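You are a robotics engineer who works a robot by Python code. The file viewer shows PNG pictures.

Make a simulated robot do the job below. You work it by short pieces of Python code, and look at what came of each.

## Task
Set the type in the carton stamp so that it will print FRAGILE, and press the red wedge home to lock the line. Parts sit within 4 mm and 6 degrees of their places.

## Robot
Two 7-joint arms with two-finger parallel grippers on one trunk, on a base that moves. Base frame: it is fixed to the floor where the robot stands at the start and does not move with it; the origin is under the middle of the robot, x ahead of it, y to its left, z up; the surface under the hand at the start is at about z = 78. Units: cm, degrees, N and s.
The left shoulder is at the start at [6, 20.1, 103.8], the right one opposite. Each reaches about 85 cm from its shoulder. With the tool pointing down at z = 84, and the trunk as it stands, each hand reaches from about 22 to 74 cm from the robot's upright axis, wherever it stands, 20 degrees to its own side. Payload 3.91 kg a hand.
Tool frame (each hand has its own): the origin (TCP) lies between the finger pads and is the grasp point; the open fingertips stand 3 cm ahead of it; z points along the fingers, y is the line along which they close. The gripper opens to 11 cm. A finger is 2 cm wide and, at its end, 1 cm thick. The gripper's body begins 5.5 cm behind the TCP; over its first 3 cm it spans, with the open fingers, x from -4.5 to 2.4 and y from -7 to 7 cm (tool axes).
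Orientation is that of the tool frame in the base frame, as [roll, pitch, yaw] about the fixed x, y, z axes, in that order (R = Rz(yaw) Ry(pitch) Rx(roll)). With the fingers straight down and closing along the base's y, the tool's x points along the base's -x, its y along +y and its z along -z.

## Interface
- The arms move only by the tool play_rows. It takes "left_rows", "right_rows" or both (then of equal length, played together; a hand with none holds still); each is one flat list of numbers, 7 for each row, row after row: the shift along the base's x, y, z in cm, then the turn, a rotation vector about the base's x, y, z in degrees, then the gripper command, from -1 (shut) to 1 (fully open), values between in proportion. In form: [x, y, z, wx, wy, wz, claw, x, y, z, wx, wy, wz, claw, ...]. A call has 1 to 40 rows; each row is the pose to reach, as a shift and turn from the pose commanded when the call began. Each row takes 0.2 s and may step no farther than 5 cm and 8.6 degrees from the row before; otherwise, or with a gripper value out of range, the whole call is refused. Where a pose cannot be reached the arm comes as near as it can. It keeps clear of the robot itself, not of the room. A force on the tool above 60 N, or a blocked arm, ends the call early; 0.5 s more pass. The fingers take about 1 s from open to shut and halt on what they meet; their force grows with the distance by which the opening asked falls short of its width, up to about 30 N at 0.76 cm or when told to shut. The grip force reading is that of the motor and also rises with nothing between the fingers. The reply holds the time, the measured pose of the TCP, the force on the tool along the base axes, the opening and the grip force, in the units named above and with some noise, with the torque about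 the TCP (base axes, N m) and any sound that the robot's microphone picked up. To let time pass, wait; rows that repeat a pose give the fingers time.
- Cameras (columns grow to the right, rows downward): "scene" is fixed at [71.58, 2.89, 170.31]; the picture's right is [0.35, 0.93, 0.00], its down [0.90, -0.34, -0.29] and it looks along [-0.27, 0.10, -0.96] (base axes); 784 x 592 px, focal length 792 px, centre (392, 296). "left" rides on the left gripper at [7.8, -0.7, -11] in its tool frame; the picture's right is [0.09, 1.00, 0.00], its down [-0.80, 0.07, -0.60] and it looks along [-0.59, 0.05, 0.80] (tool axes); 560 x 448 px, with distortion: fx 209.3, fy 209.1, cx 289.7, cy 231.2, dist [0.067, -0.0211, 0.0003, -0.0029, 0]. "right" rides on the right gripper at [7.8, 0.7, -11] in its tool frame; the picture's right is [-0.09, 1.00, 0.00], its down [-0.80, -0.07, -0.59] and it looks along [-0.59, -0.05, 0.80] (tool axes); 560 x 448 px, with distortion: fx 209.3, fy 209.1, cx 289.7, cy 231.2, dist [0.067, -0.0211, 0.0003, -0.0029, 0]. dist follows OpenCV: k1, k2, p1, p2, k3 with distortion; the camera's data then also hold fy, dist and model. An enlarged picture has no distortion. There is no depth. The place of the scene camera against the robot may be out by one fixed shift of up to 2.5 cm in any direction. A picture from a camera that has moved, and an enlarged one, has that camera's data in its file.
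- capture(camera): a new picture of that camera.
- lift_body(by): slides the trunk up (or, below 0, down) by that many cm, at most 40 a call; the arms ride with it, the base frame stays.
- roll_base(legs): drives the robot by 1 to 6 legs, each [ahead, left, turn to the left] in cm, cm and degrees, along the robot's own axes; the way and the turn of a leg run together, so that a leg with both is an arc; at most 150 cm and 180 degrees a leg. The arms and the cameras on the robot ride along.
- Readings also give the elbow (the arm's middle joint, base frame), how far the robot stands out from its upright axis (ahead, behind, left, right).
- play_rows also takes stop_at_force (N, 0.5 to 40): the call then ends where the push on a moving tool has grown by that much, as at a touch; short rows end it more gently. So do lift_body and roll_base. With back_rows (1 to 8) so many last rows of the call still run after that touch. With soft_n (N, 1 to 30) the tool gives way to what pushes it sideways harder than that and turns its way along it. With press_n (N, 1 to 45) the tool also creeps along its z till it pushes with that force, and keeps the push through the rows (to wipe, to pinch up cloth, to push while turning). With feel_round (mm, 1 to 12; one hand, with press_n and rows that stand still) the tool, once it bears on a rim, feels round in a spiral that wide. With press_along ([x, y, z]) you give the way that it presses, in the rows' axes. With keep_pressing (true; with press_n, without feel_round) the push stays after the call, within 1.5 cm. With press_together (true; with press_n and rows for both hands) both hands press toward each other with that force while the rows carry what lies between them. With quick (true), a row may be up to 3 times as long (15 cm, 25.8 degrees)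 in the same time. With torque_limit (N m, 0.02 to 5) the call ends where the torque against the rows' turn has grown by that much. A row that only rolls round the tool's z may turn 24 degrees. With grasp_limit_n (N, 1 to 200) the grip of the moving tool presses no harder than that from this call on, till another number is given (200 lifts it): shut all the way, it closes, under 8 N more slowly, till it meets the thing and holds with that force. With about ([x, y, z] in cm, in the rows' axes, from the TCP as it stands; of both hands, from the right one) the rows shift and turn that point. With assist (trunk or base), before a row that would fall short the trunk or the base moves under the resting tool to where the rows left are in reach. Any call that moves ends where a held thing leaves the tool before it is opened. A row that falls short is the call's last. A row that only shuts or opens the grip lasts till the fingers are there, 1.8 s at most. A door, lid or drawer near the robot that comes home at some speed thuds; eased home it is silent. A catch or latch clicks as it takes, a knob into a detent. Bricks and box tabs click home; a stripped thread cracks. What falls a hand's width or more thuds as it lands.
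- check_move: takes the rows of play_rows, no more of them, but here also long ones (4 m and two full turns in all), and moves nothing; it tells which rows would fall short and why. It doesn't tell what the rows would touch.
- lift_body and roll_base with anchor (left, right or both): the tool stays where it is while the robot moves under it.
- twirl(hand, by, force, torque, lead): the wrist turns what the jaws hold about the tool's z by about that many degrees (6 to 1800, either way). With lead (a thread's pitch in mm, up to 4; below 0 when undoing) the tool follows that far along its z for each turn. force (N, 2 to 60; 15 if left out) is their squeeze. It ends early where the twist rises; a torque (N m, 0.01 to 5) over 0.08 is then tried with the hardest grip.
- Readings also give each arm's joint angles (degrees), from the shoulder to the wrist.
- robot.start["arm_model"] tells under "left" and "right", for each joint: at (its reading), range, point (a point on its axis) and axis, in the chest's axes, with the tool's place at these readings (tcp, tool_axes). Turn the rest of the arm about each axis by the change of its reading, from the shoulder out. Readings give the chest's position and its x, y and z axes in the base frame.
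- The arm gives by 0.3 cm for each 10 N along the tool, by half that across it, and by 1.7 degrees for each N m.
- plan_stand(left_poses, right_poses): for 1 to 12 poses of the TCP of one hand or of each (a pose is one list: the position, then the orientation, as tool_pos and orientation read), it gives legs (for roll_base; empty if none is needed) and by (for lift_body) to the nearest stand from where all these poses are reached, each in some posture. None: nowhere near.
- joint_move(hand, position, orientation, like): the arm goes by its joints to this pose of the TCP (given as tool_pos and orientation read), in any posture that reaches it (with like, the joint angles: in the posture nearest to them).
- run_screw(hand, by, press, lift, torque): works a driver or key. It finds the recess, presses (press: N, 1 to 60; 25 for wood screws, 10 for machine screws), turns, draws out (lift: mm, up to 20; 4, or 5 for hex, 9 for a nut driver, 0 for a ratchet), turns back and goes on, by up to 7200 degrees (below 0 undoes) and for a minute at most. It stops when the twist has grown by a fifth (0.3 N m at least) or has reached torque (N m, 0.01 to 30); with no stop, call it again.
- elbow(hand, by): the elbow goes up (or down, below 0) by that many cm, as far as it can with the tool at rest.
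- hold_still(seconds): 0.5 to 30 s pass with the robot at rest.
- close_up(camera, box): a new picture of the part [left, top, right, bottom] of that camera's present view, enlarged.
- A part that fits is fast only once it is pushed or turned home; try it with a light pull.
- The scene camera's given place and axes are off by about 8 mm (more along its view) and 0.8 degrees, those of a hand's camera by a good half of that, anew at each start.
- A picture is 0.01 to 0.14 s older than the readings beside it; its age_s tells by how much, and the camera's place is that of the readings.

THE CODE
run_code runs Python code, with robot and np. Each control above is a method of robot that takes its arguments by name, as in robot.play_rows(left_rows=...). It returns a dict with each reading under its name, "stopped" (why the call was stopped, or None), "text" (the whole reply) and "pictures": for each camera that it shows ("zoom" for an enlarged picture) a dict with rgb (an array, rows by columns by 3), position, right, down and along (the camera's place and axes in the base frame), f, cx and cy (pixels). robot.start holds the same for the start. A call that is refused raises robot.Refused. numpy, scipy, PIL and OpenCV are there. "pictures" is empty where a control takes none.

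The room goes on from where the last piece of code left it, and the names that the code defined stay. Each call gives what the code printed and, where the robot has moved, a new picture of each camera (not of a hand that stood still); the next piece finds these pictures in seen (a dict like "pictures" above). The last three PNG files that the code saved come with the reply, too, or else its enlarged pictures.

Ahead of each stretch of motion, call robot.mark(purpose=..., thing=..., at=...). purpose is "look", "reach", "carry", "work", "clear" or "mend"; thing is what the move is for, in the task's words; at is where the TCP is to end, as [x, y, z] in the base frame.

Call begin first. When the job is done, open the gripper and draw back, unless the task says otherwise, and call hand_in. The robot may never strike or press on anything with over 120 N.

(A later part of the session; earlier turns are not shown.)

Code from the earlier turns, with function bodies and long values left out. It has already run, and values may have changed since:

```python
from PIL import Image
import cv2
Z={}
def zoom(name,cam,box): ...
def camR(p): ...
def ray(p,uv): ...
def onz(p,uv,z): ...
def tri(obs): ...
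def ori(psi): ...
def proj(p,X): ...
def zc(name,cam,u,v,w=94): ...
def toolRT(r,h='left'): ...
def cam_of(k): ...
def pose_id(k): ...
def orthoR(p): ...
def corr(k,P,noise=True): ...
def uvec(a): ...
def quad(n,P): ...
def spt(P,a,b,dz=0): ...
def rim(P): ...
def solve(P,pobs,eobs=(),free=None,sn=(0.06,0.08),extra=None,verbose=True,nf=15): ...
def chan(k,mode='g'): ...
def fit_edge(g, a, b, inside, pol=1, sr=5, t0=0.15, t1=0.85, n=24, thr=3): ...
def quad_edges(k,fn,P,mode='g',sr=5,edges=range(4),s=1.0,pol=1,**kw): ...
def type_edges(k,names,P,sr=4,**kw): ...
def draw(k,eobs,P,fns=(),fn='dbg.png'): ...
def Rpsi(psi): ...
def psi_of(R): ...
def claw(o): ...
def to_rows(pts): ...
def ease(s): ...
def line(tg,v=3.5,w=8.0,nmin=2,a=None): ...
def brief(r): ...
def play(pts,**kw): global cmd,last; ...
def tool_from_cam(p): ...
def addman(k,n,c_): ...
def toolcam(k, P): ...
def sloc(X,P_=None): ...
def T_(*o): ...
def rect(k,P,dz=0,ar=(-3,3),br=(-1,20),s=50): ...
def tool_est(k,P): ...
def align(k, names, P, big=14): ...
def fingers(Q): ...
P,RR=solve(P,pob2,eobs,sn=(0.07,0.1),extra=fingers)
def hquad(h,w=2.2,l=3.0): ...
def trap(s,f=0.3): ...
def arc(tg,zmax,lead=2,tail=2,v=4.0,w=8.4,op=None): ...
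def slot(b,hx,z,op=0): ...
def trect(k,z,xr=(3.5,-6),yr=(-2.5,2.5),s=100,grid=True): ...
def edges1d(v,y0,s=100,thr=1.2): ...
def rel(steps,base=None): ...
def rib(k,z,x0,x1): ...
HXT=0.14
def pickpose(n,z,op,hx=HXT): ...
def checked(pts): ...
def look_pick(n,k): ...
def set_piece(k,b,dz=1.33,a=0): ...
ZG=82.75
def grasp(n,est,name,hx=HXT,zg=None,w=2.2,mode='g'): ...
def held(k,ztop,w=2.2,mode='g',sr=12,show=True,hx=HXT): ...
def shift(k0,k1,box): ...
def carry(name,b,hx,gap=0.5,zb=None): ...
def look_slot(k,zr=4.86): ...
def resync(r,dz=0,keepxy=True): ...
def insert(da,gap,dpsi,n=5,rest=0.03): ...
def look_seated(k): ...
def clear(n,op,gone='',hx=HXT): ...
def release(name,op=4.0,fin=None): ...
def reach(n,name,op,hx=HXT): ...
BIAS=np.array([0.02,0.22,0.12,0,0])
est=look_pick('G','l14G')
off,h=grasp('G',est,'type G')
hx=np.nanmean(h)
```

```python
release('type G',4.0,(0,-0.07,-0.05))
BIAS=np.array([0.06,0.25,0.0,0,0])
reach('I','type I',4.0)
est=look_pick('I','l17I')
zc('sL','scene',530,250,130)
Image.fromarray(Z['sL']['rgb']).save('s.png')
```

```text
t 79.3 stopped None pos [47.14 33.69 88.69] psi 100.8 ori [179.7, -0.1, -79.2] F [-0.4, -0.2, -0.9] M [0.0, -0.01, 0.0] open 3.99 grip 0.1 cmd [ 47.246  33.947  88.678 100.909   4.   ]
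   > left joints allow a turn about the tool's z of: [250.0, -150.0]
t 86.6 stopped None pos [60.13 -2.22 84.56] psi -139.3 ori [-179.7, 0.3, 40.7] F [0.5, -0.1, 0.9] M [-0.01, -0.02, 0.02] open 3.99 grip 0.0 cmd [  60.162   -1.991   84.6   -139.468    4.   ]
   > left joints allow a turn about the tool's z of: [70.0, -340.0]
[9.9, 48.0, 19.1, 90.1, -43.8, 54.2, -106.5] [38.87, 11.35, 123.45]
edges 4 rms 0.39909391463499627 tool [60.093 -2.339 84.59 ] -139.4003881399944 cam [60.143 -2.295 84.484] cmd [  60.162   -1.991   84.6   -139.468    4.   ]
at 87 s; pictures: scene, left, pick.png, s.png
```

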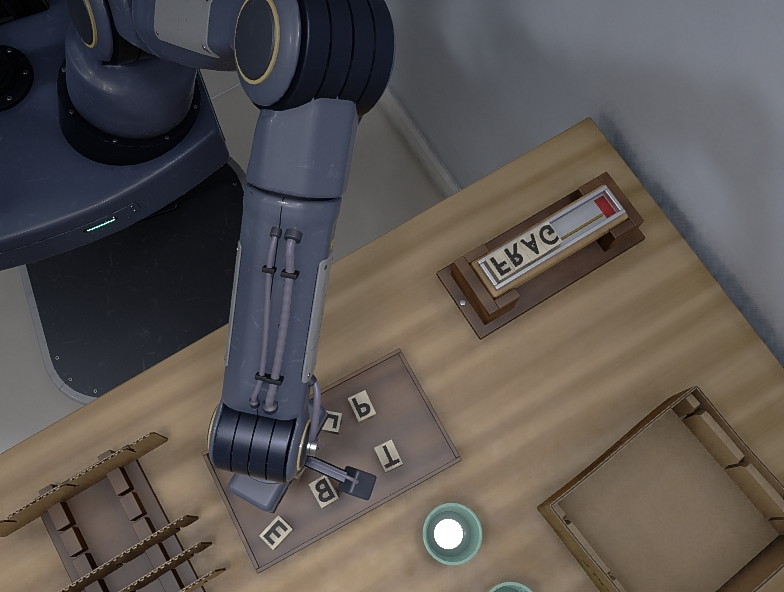

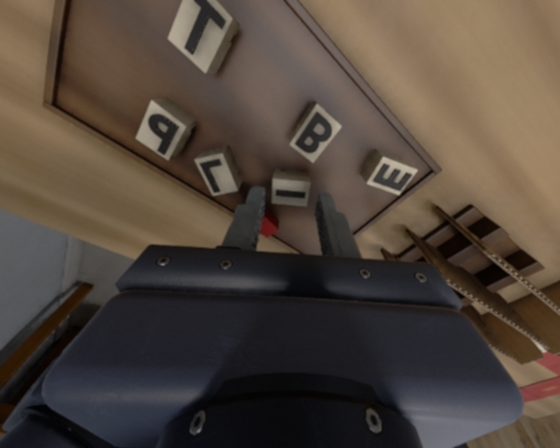

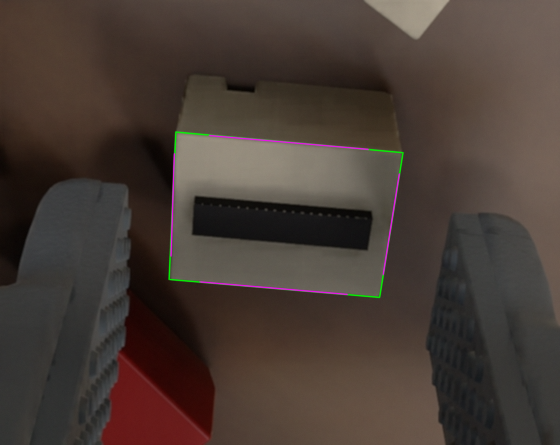

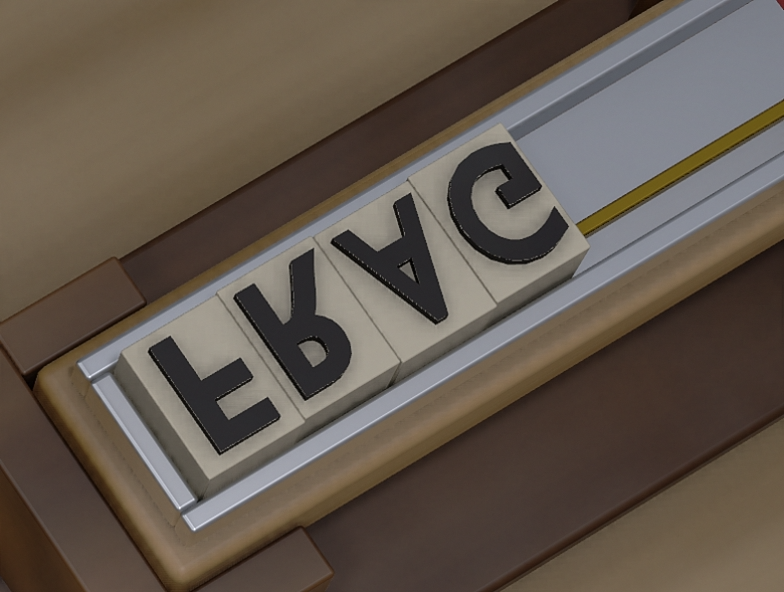

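```python
off,h=grasp('I',est,'type I');print(off)
hx=np.nanmean(h)
assert 2.8<last['left_opening']<3.0 and abs(hx-HXT)<0.2
SB=np.array([0.12,0.24,off[2]+0.05,0.15,0])
r=carry('type I',1.43+4*2.21,hx)
look_slot('l18')
```

```text
t 88.2 stopped None pos [60.   -2.16 82.72] psi -139.3 ori [179.8, 0.1, 40.7] F [-0.2, 0.0, -0.3] M [-0.01, 0.0, 0.01] open 2.92 grip 15.8 cmd [  60.172   -1.894   82.76  -139.537    0.   ]
   > left joints allow a turn about the tool's z of: [80.0, -340.0]
held [0.12, 0.125] cam [59.96  -2.18  82.909]
[ 0.07   0.347  0.01  -0.068]
t 95.8 stopped None pos [46.64 36.42 90.03] psi 100.9 ori [-180.0, -0.1, -79.1] F [0.1, 0.0, -0.4] M [0.0, 0.01, -0.01] open 2.9 grip 23.7 cmd [ 46.737  36.595  90.2   100.909   0.   ]
   > left joints allow a turn about the tool's z of: [250.0, -150.0]
[26.4, 31.1, -27.7, 80.8, 1.1, 55.8, 51.5] [29.33, 16.77, 128.38]
cam [46.472 36.389 90.17 ]
rib [(-0.805, 0.29), (-0.805, 0.29), (-0.81, 0.3), (-0.835, 0.11)]
held [0.12, nan]
neighbour [(2.34, -3.7), (2.27, 1.5), (1.87, 10.9), (1.79, -7.9), (1.54, -4.7), (1.39, 1.5), (1.26, 1.0), (1.21, 1.1)]
at 96 s; pictures: scene, left, rect.png
```

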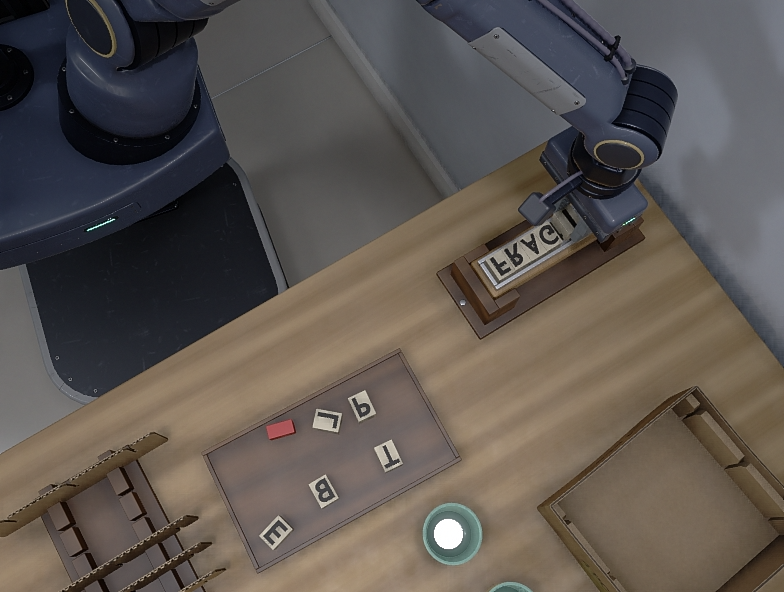

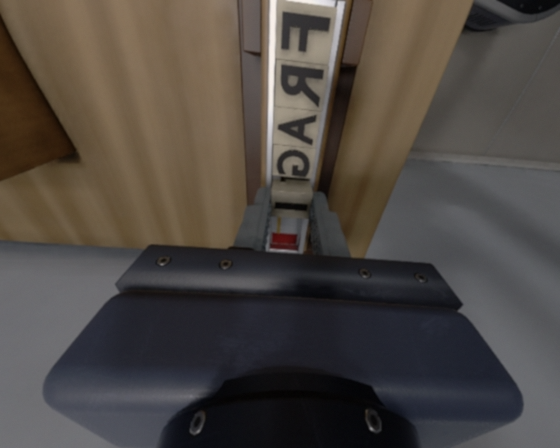

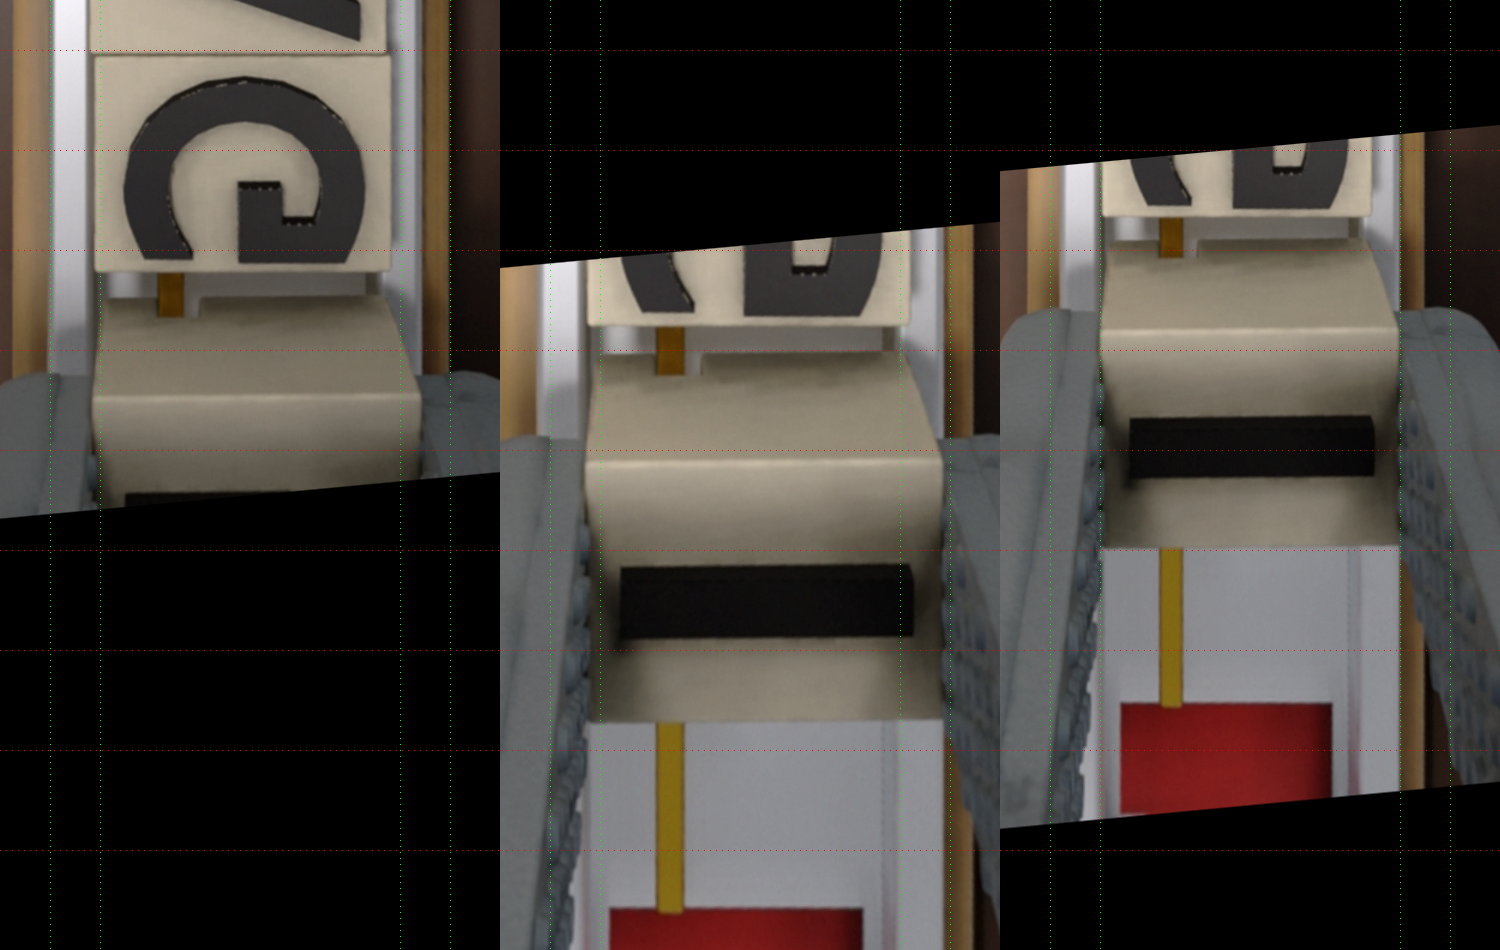

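```python
r=insert(0.10,0.54,-0.35,rest=0.0)
look_seated('l19')
```

```text
t 97.7 stopped None pos [46.86 35.93 88.79] psi 100.3 ori [179.8, -0.2, -79.7] F [0.3, 0.5, 0.2] M [0.02, 0.0, -0.04] open 2.9 grip 23.0 cmd [ 46.936  36.083  90.2   100.559   0.   ]
   > left joints allow a turn about the tool's z of: [250.0, -150.0]
cam [46.872 35.913 88.863] cmd [ 46.936  36.083  88.821 100.559   0.   ]
neighbour [(1.91, -4.3), (1.82, 1.6), (1.42, 10.7), (1.36, -8.6), (1.3, 2.1), (1.23, 9.6), (1.16, -1.6), (0.92, -1.0)]
at 98 s; pictures: scene, left, rect.png
```

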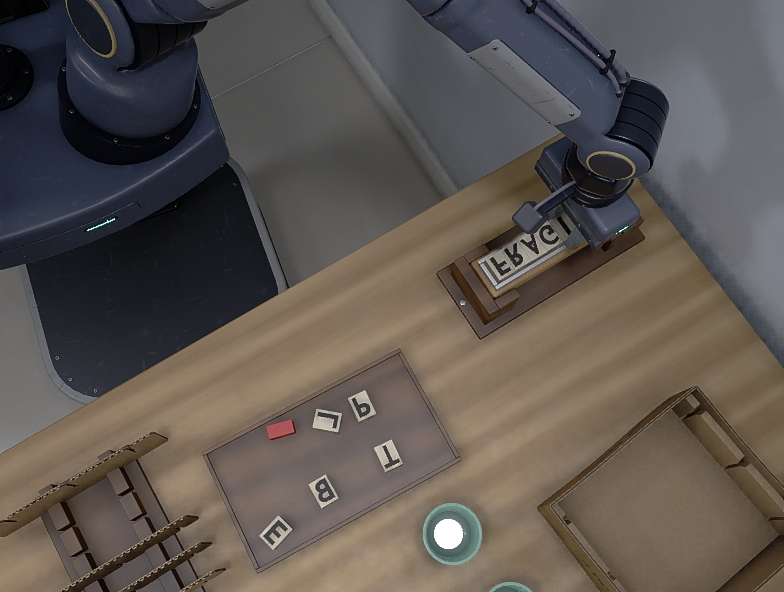

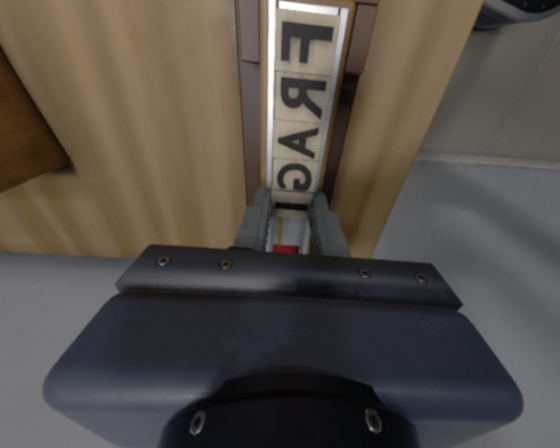

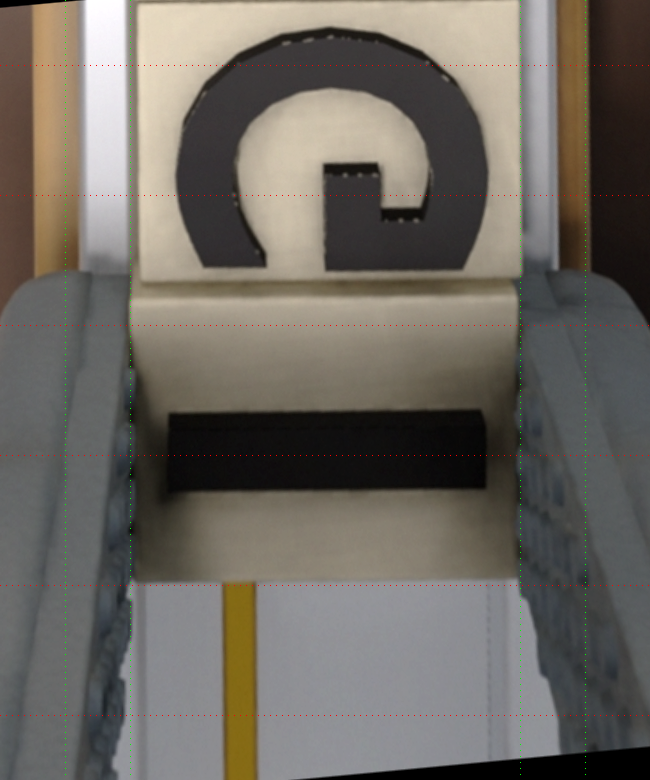

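```python
release('type I',3.8,(0,-0.03,-0.12))
BIAS=np.array([0.06,0.28,0.0,0,0])
reach('L','type L',3.8)
est=look_pick('L','l20L')
zc('sL','scene',545,243,130)
Image.fromarray(Z['sL']['rgb']).save('s.png')
```

```text
t 98.6 stopped None pos [46.88 35.76 88.55] psi 100.3 ori [179.7, -0.3, -79.7] F [0.5, -0.1, -0.3] M [0.03, 0.0, 0.02] open 3.83 grip 0.1 cmd [ 46.941  36.054  88.701 100.559   3.8  ]
   > left joints allow a turn about the tool's z of: [250.0, -150.0]
t 103.4 stopped None pos [57.13  2.6  84.35] psi -31.4 ori [-180.0, -0.2, 148.6] F [-0.1, -1.3, -0.6] M [-0.01, 0.02, 0.0] open 3.83 grip 0.0 cmd [ 57.326   2.986  84.6   -31.417   3.8  ]
   > left joints allow a turn about the tool's z of: [180.0, -240.0]
[2.8, 41.2, -0.4, 97.1, -29.0, 44.4, -13.3] [36.74, 9.45, 127.4]
edges 4 rms 0.6460580639139876 tool [57.117  2.635 84.469] -31.402363919424175 cam [57.215  2.639 84.417] cmd [ 57.326   2.986  84.6   -31.417   3.8  ]
at 103 s; pictures: scene, left, pick.png, s.png
```

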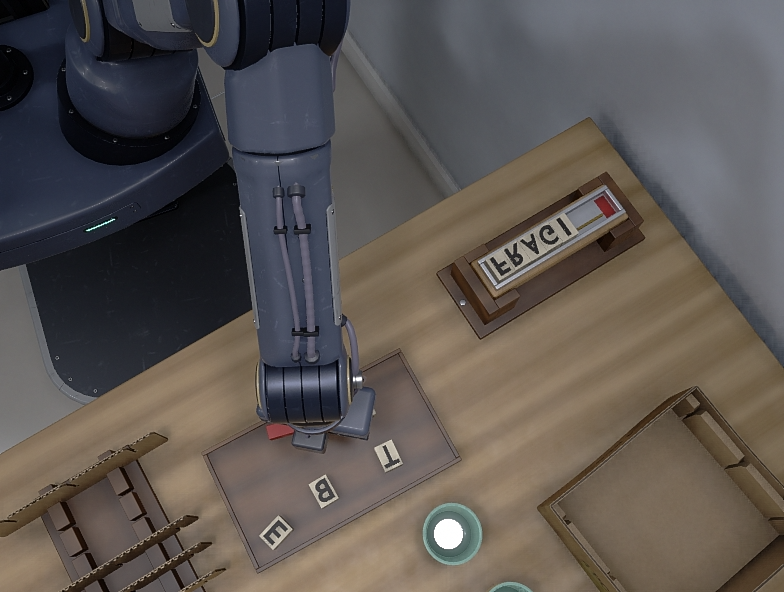

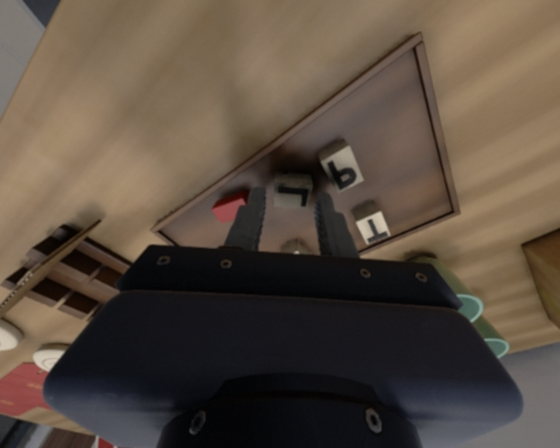

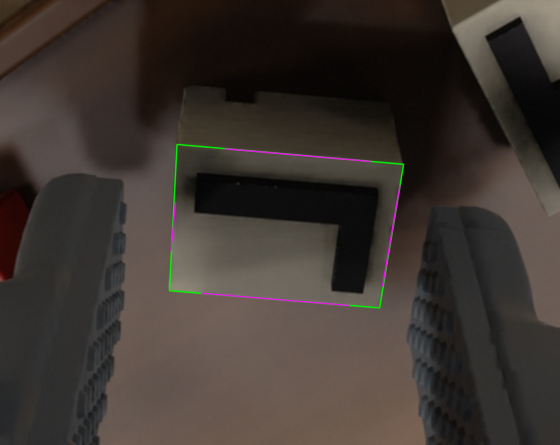

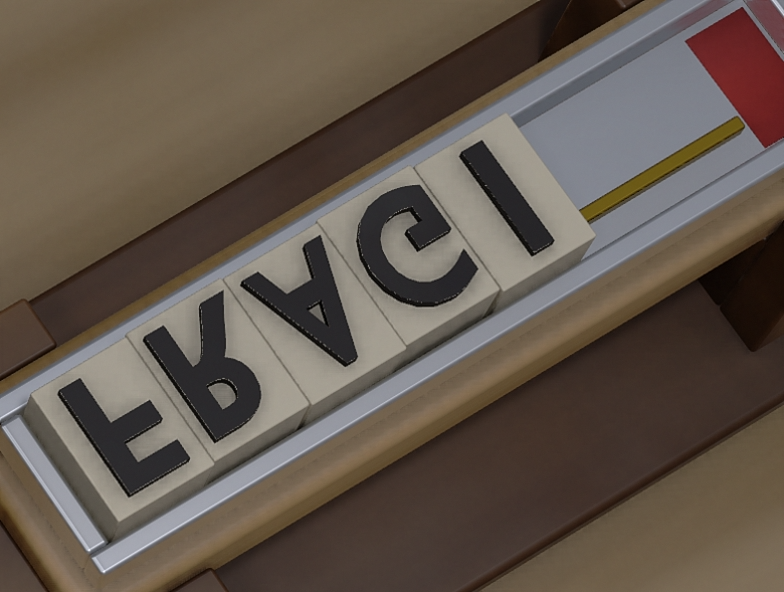

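```python
off,h=grasp('L',est,'type L');print(off)
hx=np.nanmean(h)
assert 2.8<last['left_opening']<3.0 and abs(hx-HXT)<0.2
SB=np.array([0.17,0.24,off[2]+0.05,0.15,0])
r=carry('type L',1.43+5*2.21,hx)
look_slot('l21')
```

```text
t 105.2 stopped None pos [57.37  2.94 82.78] psi -31.3 ori [-179.8, -0.3, 148.7] F [0.8, 0.0, -0.4] M [0.0, 0.01, 0.04] open 2.92 grip 23.3 cmd [ 57.474   3.057  82.881 -31.432   0.   ]
   > left joints allow a turn about the tool's z of: [180.0, -240.0]
held [0.196, 0.194] cam [57.287  2.748 82.723]
[ 0.208  0.351  0.131 -0.015]
t 110.3 stopped None pos [46.28 38.67 90.15] psi 101.0 ori [180.0, 0.0, -79.0] F [0.1, -0.3, 0.0] M [-0.02, 0.02, 0.0] open 2.92 grip 23.2 cmd [ 46.36   38.837  90.321 100.909   0.   ]
   > left joints allow a turn about the tool's z of: [240.0, -150.0]
[28.7, 33.0, -28.7, 76.6, 3.3, 57.8, 48.1] [30.24, 17.43, 127.62]
cam [46.194 38.651 90.148]
rib [(-0.875, 0.07), (0.065, 0.05), (-0.89, 0.04), (-0.04, 0.26)]
held [0.191, 0.194]
neighbour [(1.99, -5.4), (1.86, -3.6), (1.67, 0.8), (1.6, -6.8), (1.52, 2.1), (1.42, 1.3), (1.38, 1.4), (0.64, 5.6)]
at 110 s; pictures: scene, left, rect.png
```

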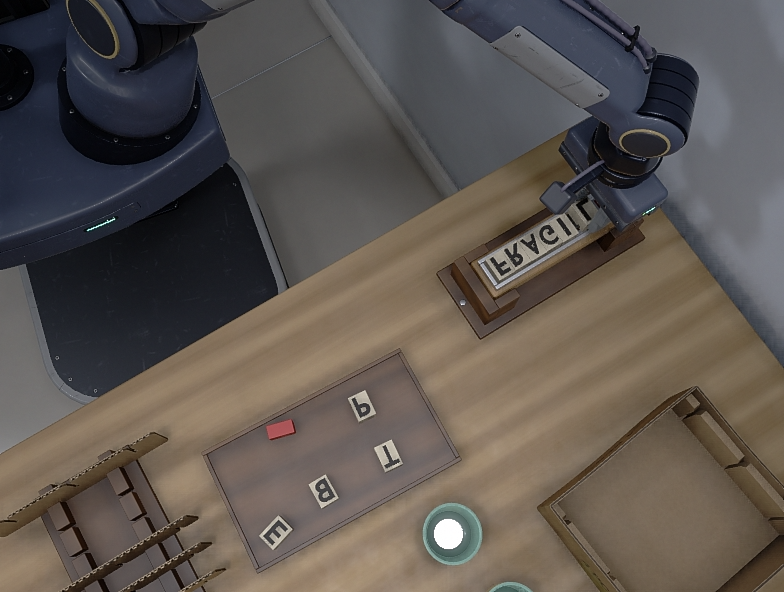

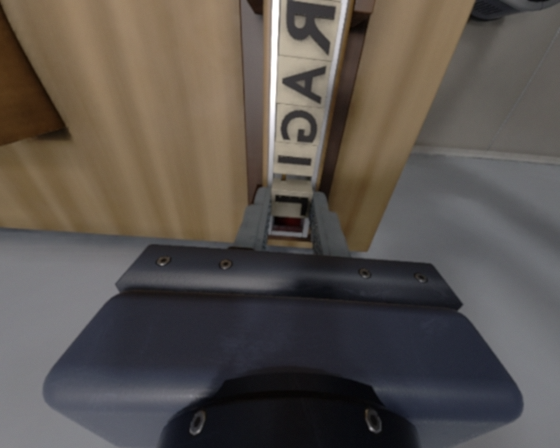

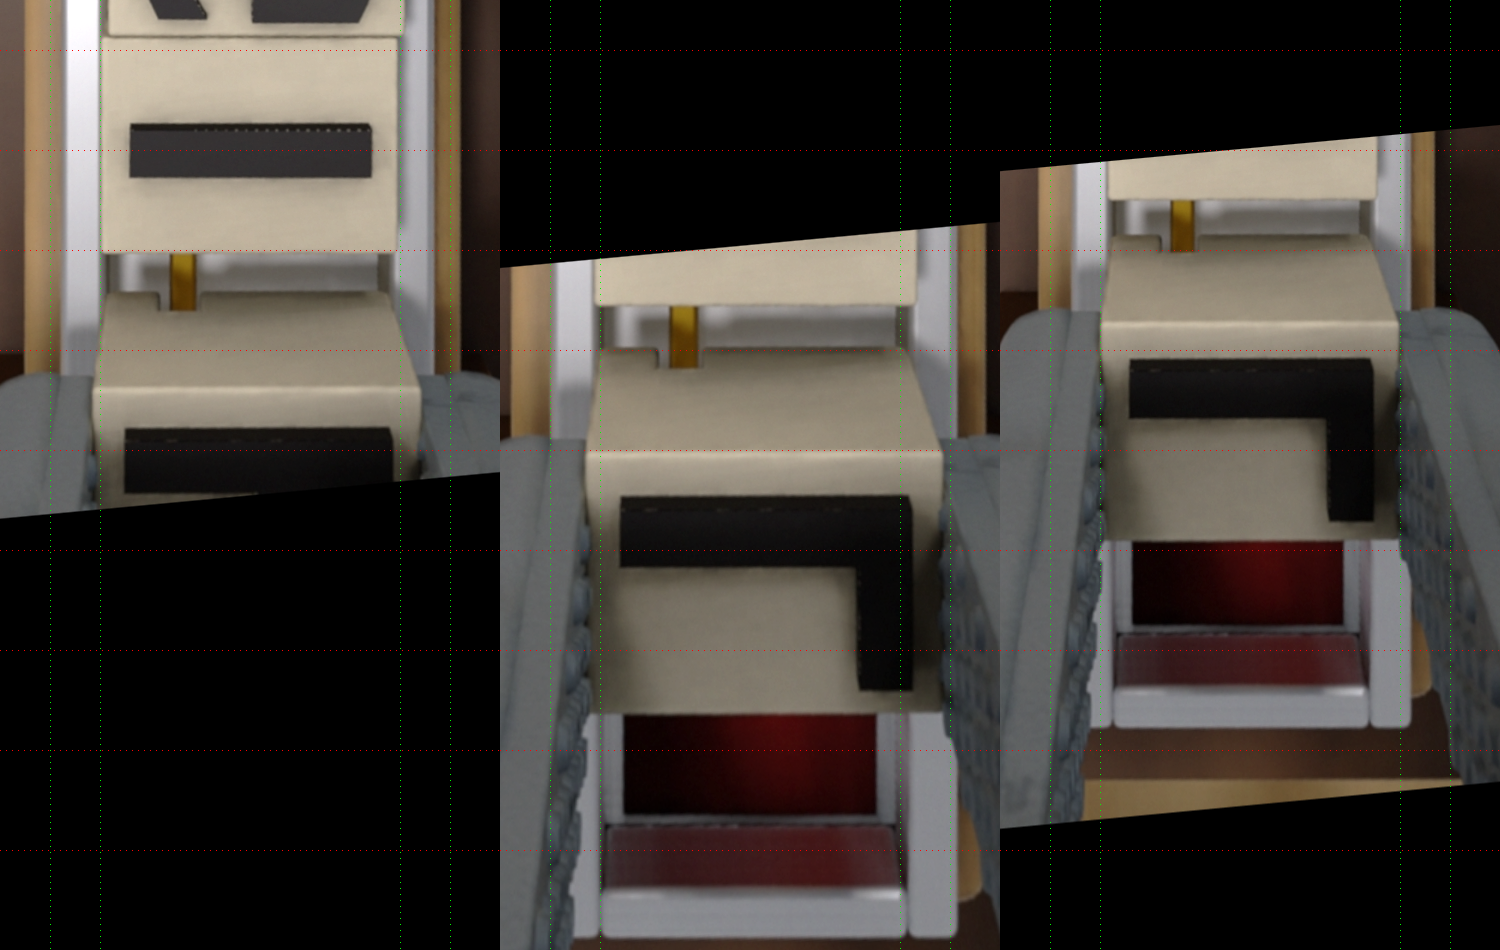

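```python
print(rib('l21',5.5,1.1,0.95))
r=insert(-0.035,0.62,0.0,rest=0.0)
look_seated('l22')
```

```text
(np.float64(-0.665), np.float64(0.29))
t 112.2 stopped None pos [46.36 38.14 88.65] psi 101.0 ori [180.0, 0.1, -79.0] F [0.5, 1.9, 0.6] M [0.05, 0.02, 0.0] open 2.92 grip 22.9 cmd [ 46.442  38.222  90.321 100.909   0.   ]
   > left joints allow a turn about the tool's z of: [250.0, -150.0]
cam [46.272 38.022 88.76 ] cmd [ 46.442  38.222  88.687 100.909   0.   ]
neighbour [(1.96, 0.9), (1.33, -7.6), (1.28, 8.2), (1.23, -2.3), (0.99, -0.9), (0.92, -17.6)]
at 112 s; pictures: scene, left, rect.png
```

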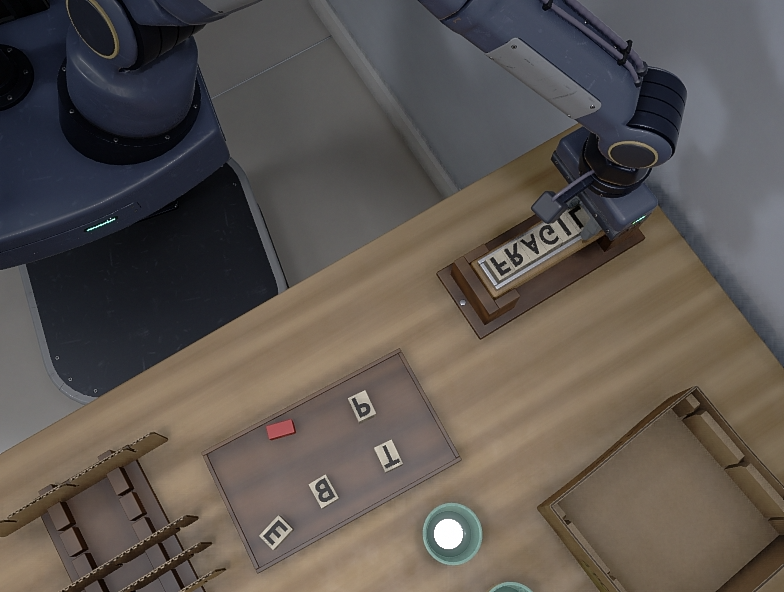

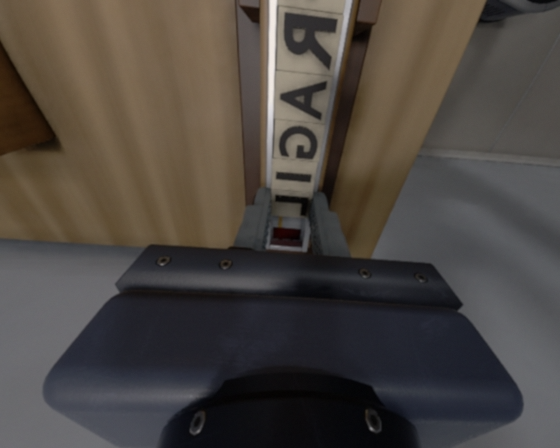

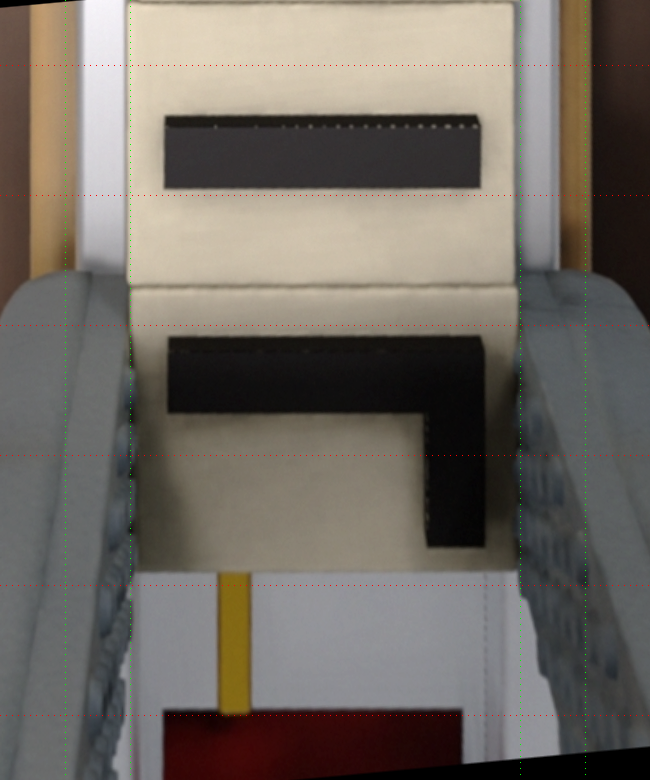

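```python
release('type L',4.0)
BIAS=np.array([0.15,0.33,0.05,0,0])
reach('E','type E',4.0)
est=look_pick('E','l23E')
zc('sL','scene',570,230,130)
Image.fromarray(Z['sL']['rgb']).save('s.png')
```

```text
t 112.9 stopped None pos [46.46 38.06 88.63] psi 101.0 ori [179.9, 0.0, -79.0] F [0.3, 0.0, 0.4] M [0.0, 0.0, -0.05] open 3.98 grip 0.0 cmd [ 46.442  38.222  88.687 100.909   4.   ]
   > left_mean force: [0.09, 0.08, 0.53]
   > right_mean force: [-0.2, 0.08, -0.22]
   > left joints allow a turn about the tool's z of: [250.0, -150.0]
t 117.7 stopped None pos [67.07 -6.52 84.56] psi 26.2 ori [-179.9, -0.2, -153.8] F [1.0, -0.2, 0.0] M [0.0, 0.03, 0.0] open 3.98 grip 0.0 cmd [66.969 -6.203 84.65  25.995  4.   ]
   > left joints allow a turn about the tool's z of: [240.0, -160.0]
[-12.1, 57.6, -9.7, 70.4, -14.0, 55.6, 40.9] [41.92, 0.02, 122.48]
edges 4 rms 0.3978469507311469 tool [67.007 -6.537 84.565] 26.125277577569356 cam [66.949 -6.472 84.608] cmd [66.969 -6.203 84.65  25.995  4.   ]
at 118 s; pictures: scene, left, pick.png, s.png
```

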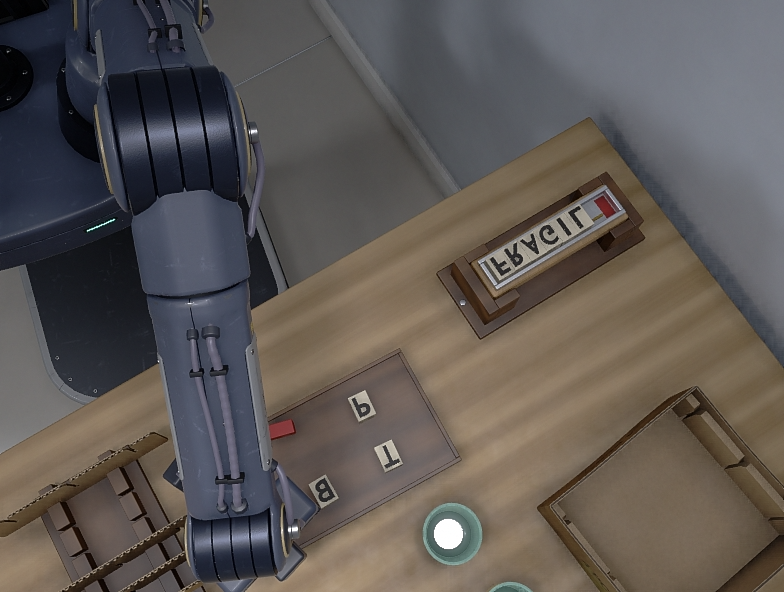

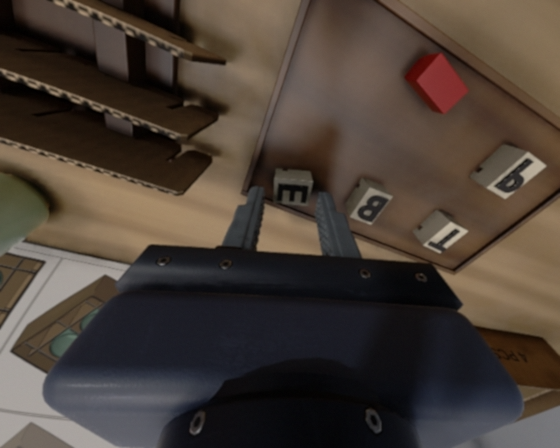

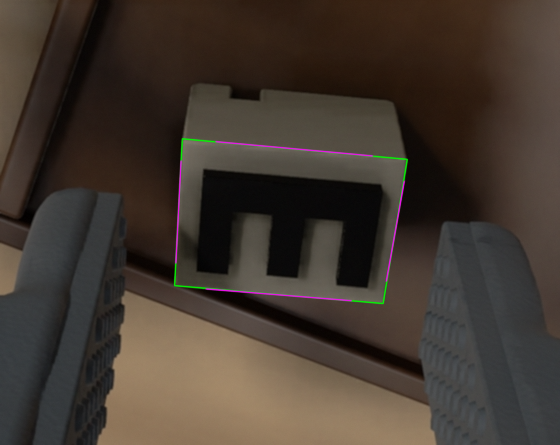

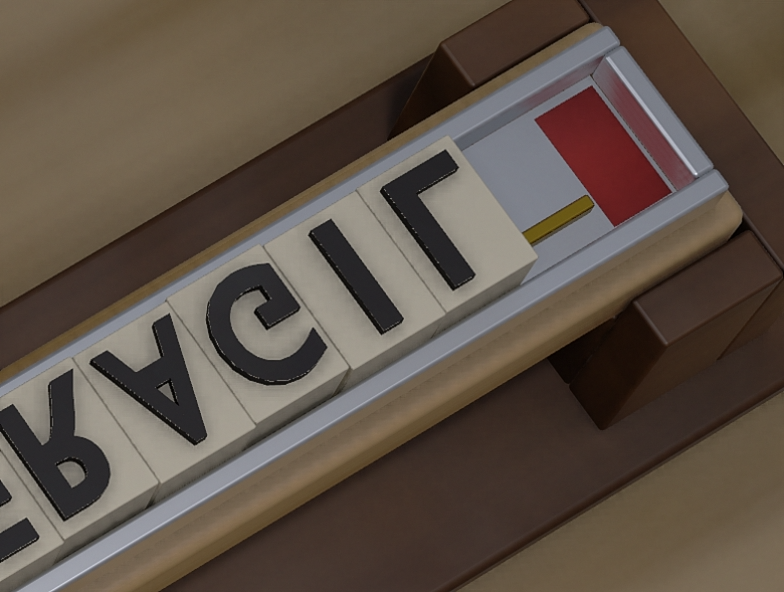

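```python
zc('l23W','left',437,84,110)
off,h=grasp('E',est,'type E');print(off)
hx=np.nanmean(h)
assert 2.8<last['left_opening']<3.0 and abs(hx-HXT)<0.2
SB=np.array([0.13,0.22,off[2]+0.05,0.15,0])
r=carry('type E',1.42+6*2.2,hx)
look_slot('l24');print(rib('l24',5.5,1.0,0.88))
Image.fromarray(Z['l23W']['rgb']).save('w.png')
```

```text
t 119.9 stopped None pos [66.87 -6.33 82.77] psi 25.7 ori [-180.0, -0.4, -154.3] F [-0.2, 0.4, 0.3] M [-0.02, 0.03, -0.02] open 2.9 grip 23.7 cmd [66.781 -6.2   82.835 25.865  0.   ]
   > left joints allow a turn about the tool's z of: [240.0, -160.0]
held [0.114, 0.099] cam [66.817 -6.395 82.815]
[-0.038  0.334  0.085 -0.13 ]
t 124.9 stopped None pos [45.88 40.74 90.21] psi 100.7 ori [-179.9, 0.0, -79.3] F [-0.7, 0.3, -0.1] M [-0.02, -0.01, 0.01] open 2.9 grip 23.4 cmd [ 45.938  40.833  90.275 100.909   0.   ]
   > left joints allow a turn about the tool's z of: [240.0, -150.0]
[30.7, 34.5, -29.9, 72.8, 5.5, 59.8, 44.9] [30.33, 18.42, 126.84]
cam [45.859 40.574 90.317]
rib [(0.05, 0.08), (0.0, 0.18), (0.04, 0.1), (-1.325, 0.03)]
held [0.105, 0.098]
neighbour [(2.11, 5.1), (1.87, -7.6), (1.8, -2.0), (1.52, -3.3), (1.47, 1.6), (1.35, 1.2), (1.27, 1.0)]
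(np.float64(-0.715), np.float64(0.29))
at 125 s; pictures: scene, left, rect.png, w.png
```

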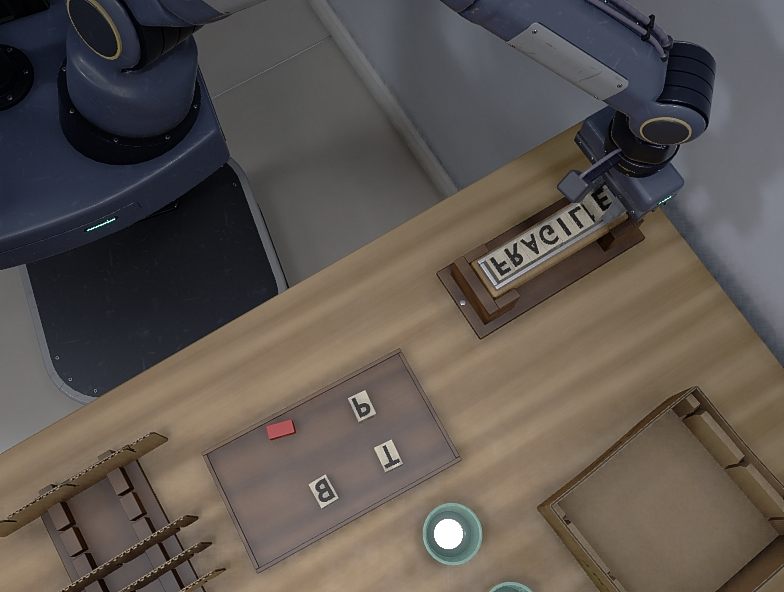

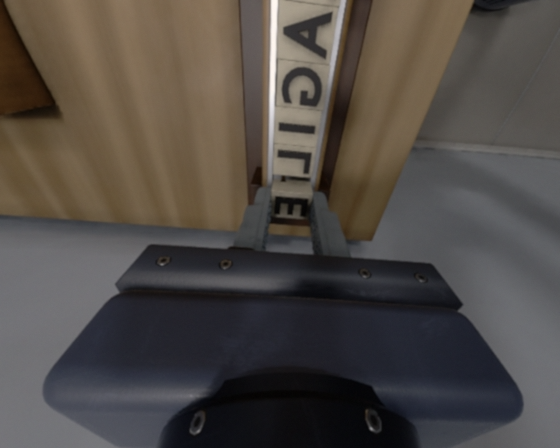

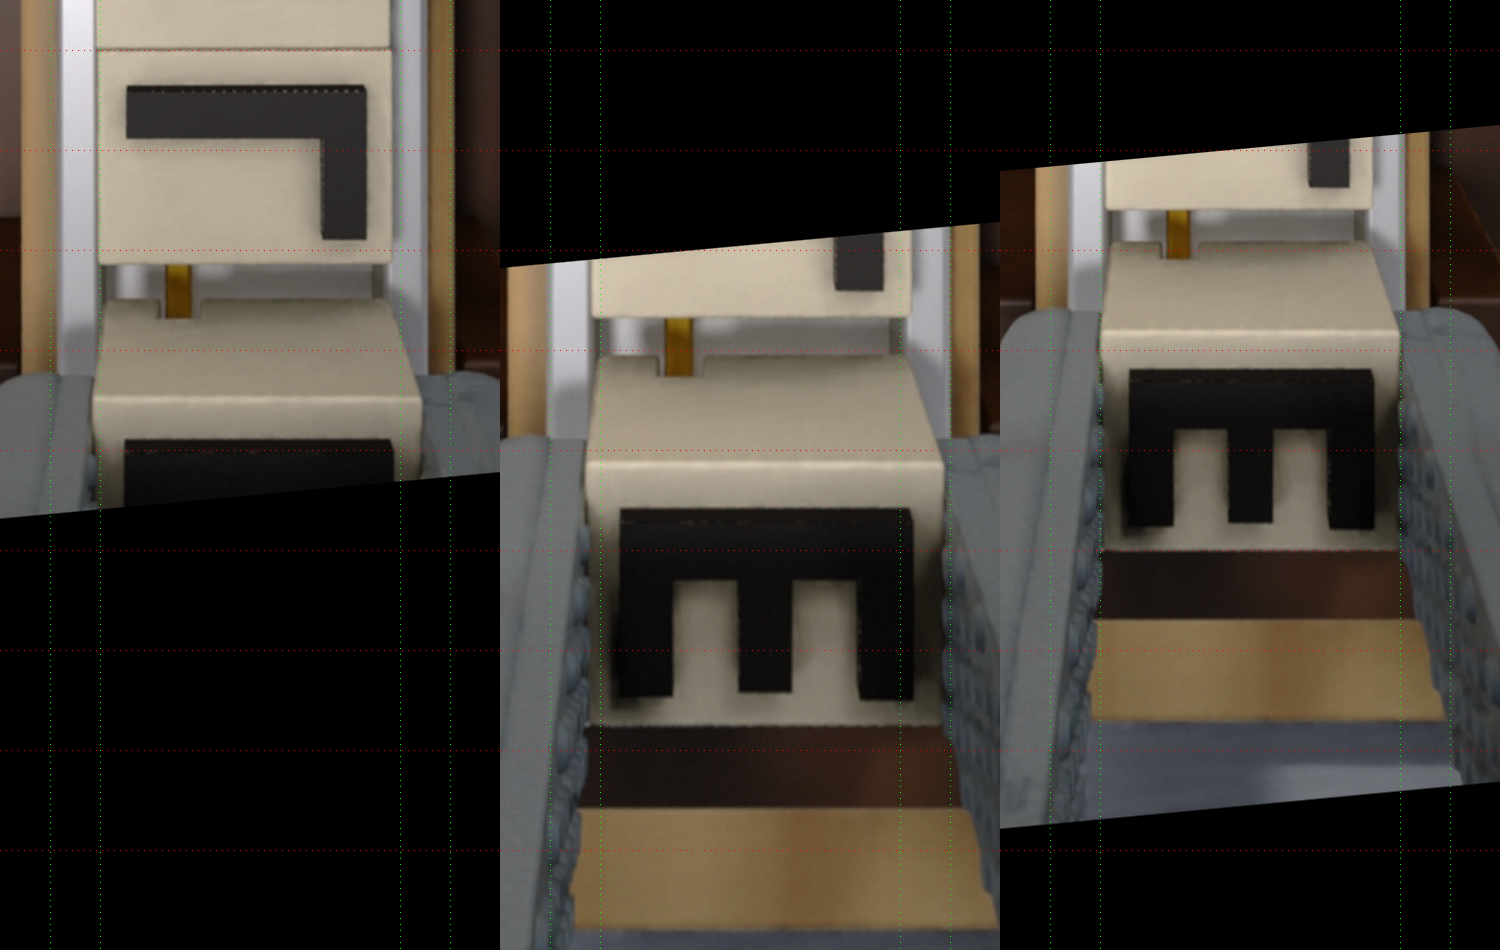

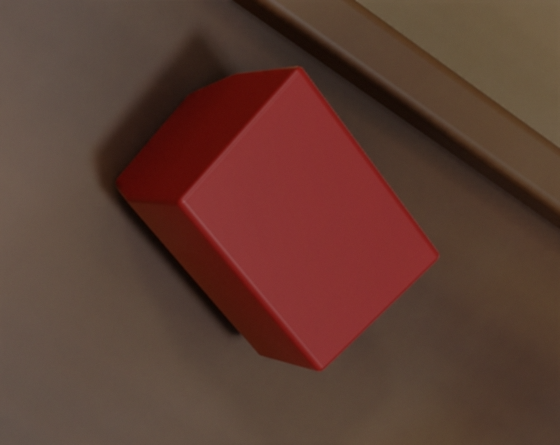

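```python
r=insert(0.02,0.57,0.1,rest=0.02)
look_seated('l25')
def wedge_profile(k,uvs):
    e=align(k,['W'],P,18)
    Q,RR=solve(P,[],e,free=lambda q:isinstance(q,tuple) and q[0]==pose_id(k),sn=(0.15,0.15),verbose=False)
    C=corr(k,Q);u,v=uvec(P['Wa']);c=np.array([P['Wx'],P['Wy'],P['wz']]);print(k,len(e),np.sqrt(np.mean(RR[k]**2)))
    for uv in uvs:
        o,d=ray(C,uv);X=o+d*(1.49-(o-c)@u)/(d@u);print(uv,round((X-c)@v,2),round(X[2]-c[2],2))
wedge_profile('l8W',[(241,138),(207,107),(175,108),(133,181),(137,214),(169,250)])
wedge_profile('l23W',[(302,67),(232,74),(190,95),(116,183),(131,205),(181,203)])
Image.fromarray(np.clip(np.hstack([cv2.resize(Z['l8W']['rgb'][60:280,90:290],None,fx=3,fy=3),cv2.resize(Z['l23W']['rgb'][30:250,90:330],None,fx=3,fy=3)])*2.2,0,255).astype(np.uint8)).save('w.png')
```

```text
t 126.9 stopped None pos [46.02 40.27 88.77] psi 101.0 ori [-180.0, 0.0, -79.0] F [1.0, 1.7, 0.7] M [0.03, 0.01, -0.01] open 2.9 grip 23.6 cmd [ 46.06   40.296  90.275 101.009   0.   ]
   > left joints allow a turn about the tool's z of: [240.0, -150.0]
cam [45.817 40.201 88.708] cmd [ 46.06   40.296  88.718 101.009   0.   ]
neighbour [(1.5, 5.4), (1.29, -6.8), (1.21, 8.0), (1.14, -2.4), (1.04, -0.9), (0.82, -16.9)]
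l8W 4 0.8743375845587509
(241, 138) -0.74 0.14
(207, 107) -0.78 -1.17
(175, 108) -0.53 -2.05
(133, 181) 0.48 -2.01
(137, 214) 0.72 -1.32
(169, 250) 0.71 0.11
l23W 4 1.5043412760889041
(302, 67) -0.7 0.13
(232, 74) -0.72 -1.42
(190, 95) -0.5 -2.09
(116, 183) 0.62 -2.05
(131, 205) 0.88 -1.08
(181, 203) 0.82 0.14
at 127 s; pictures: scene, left, rect.png, w.png
```

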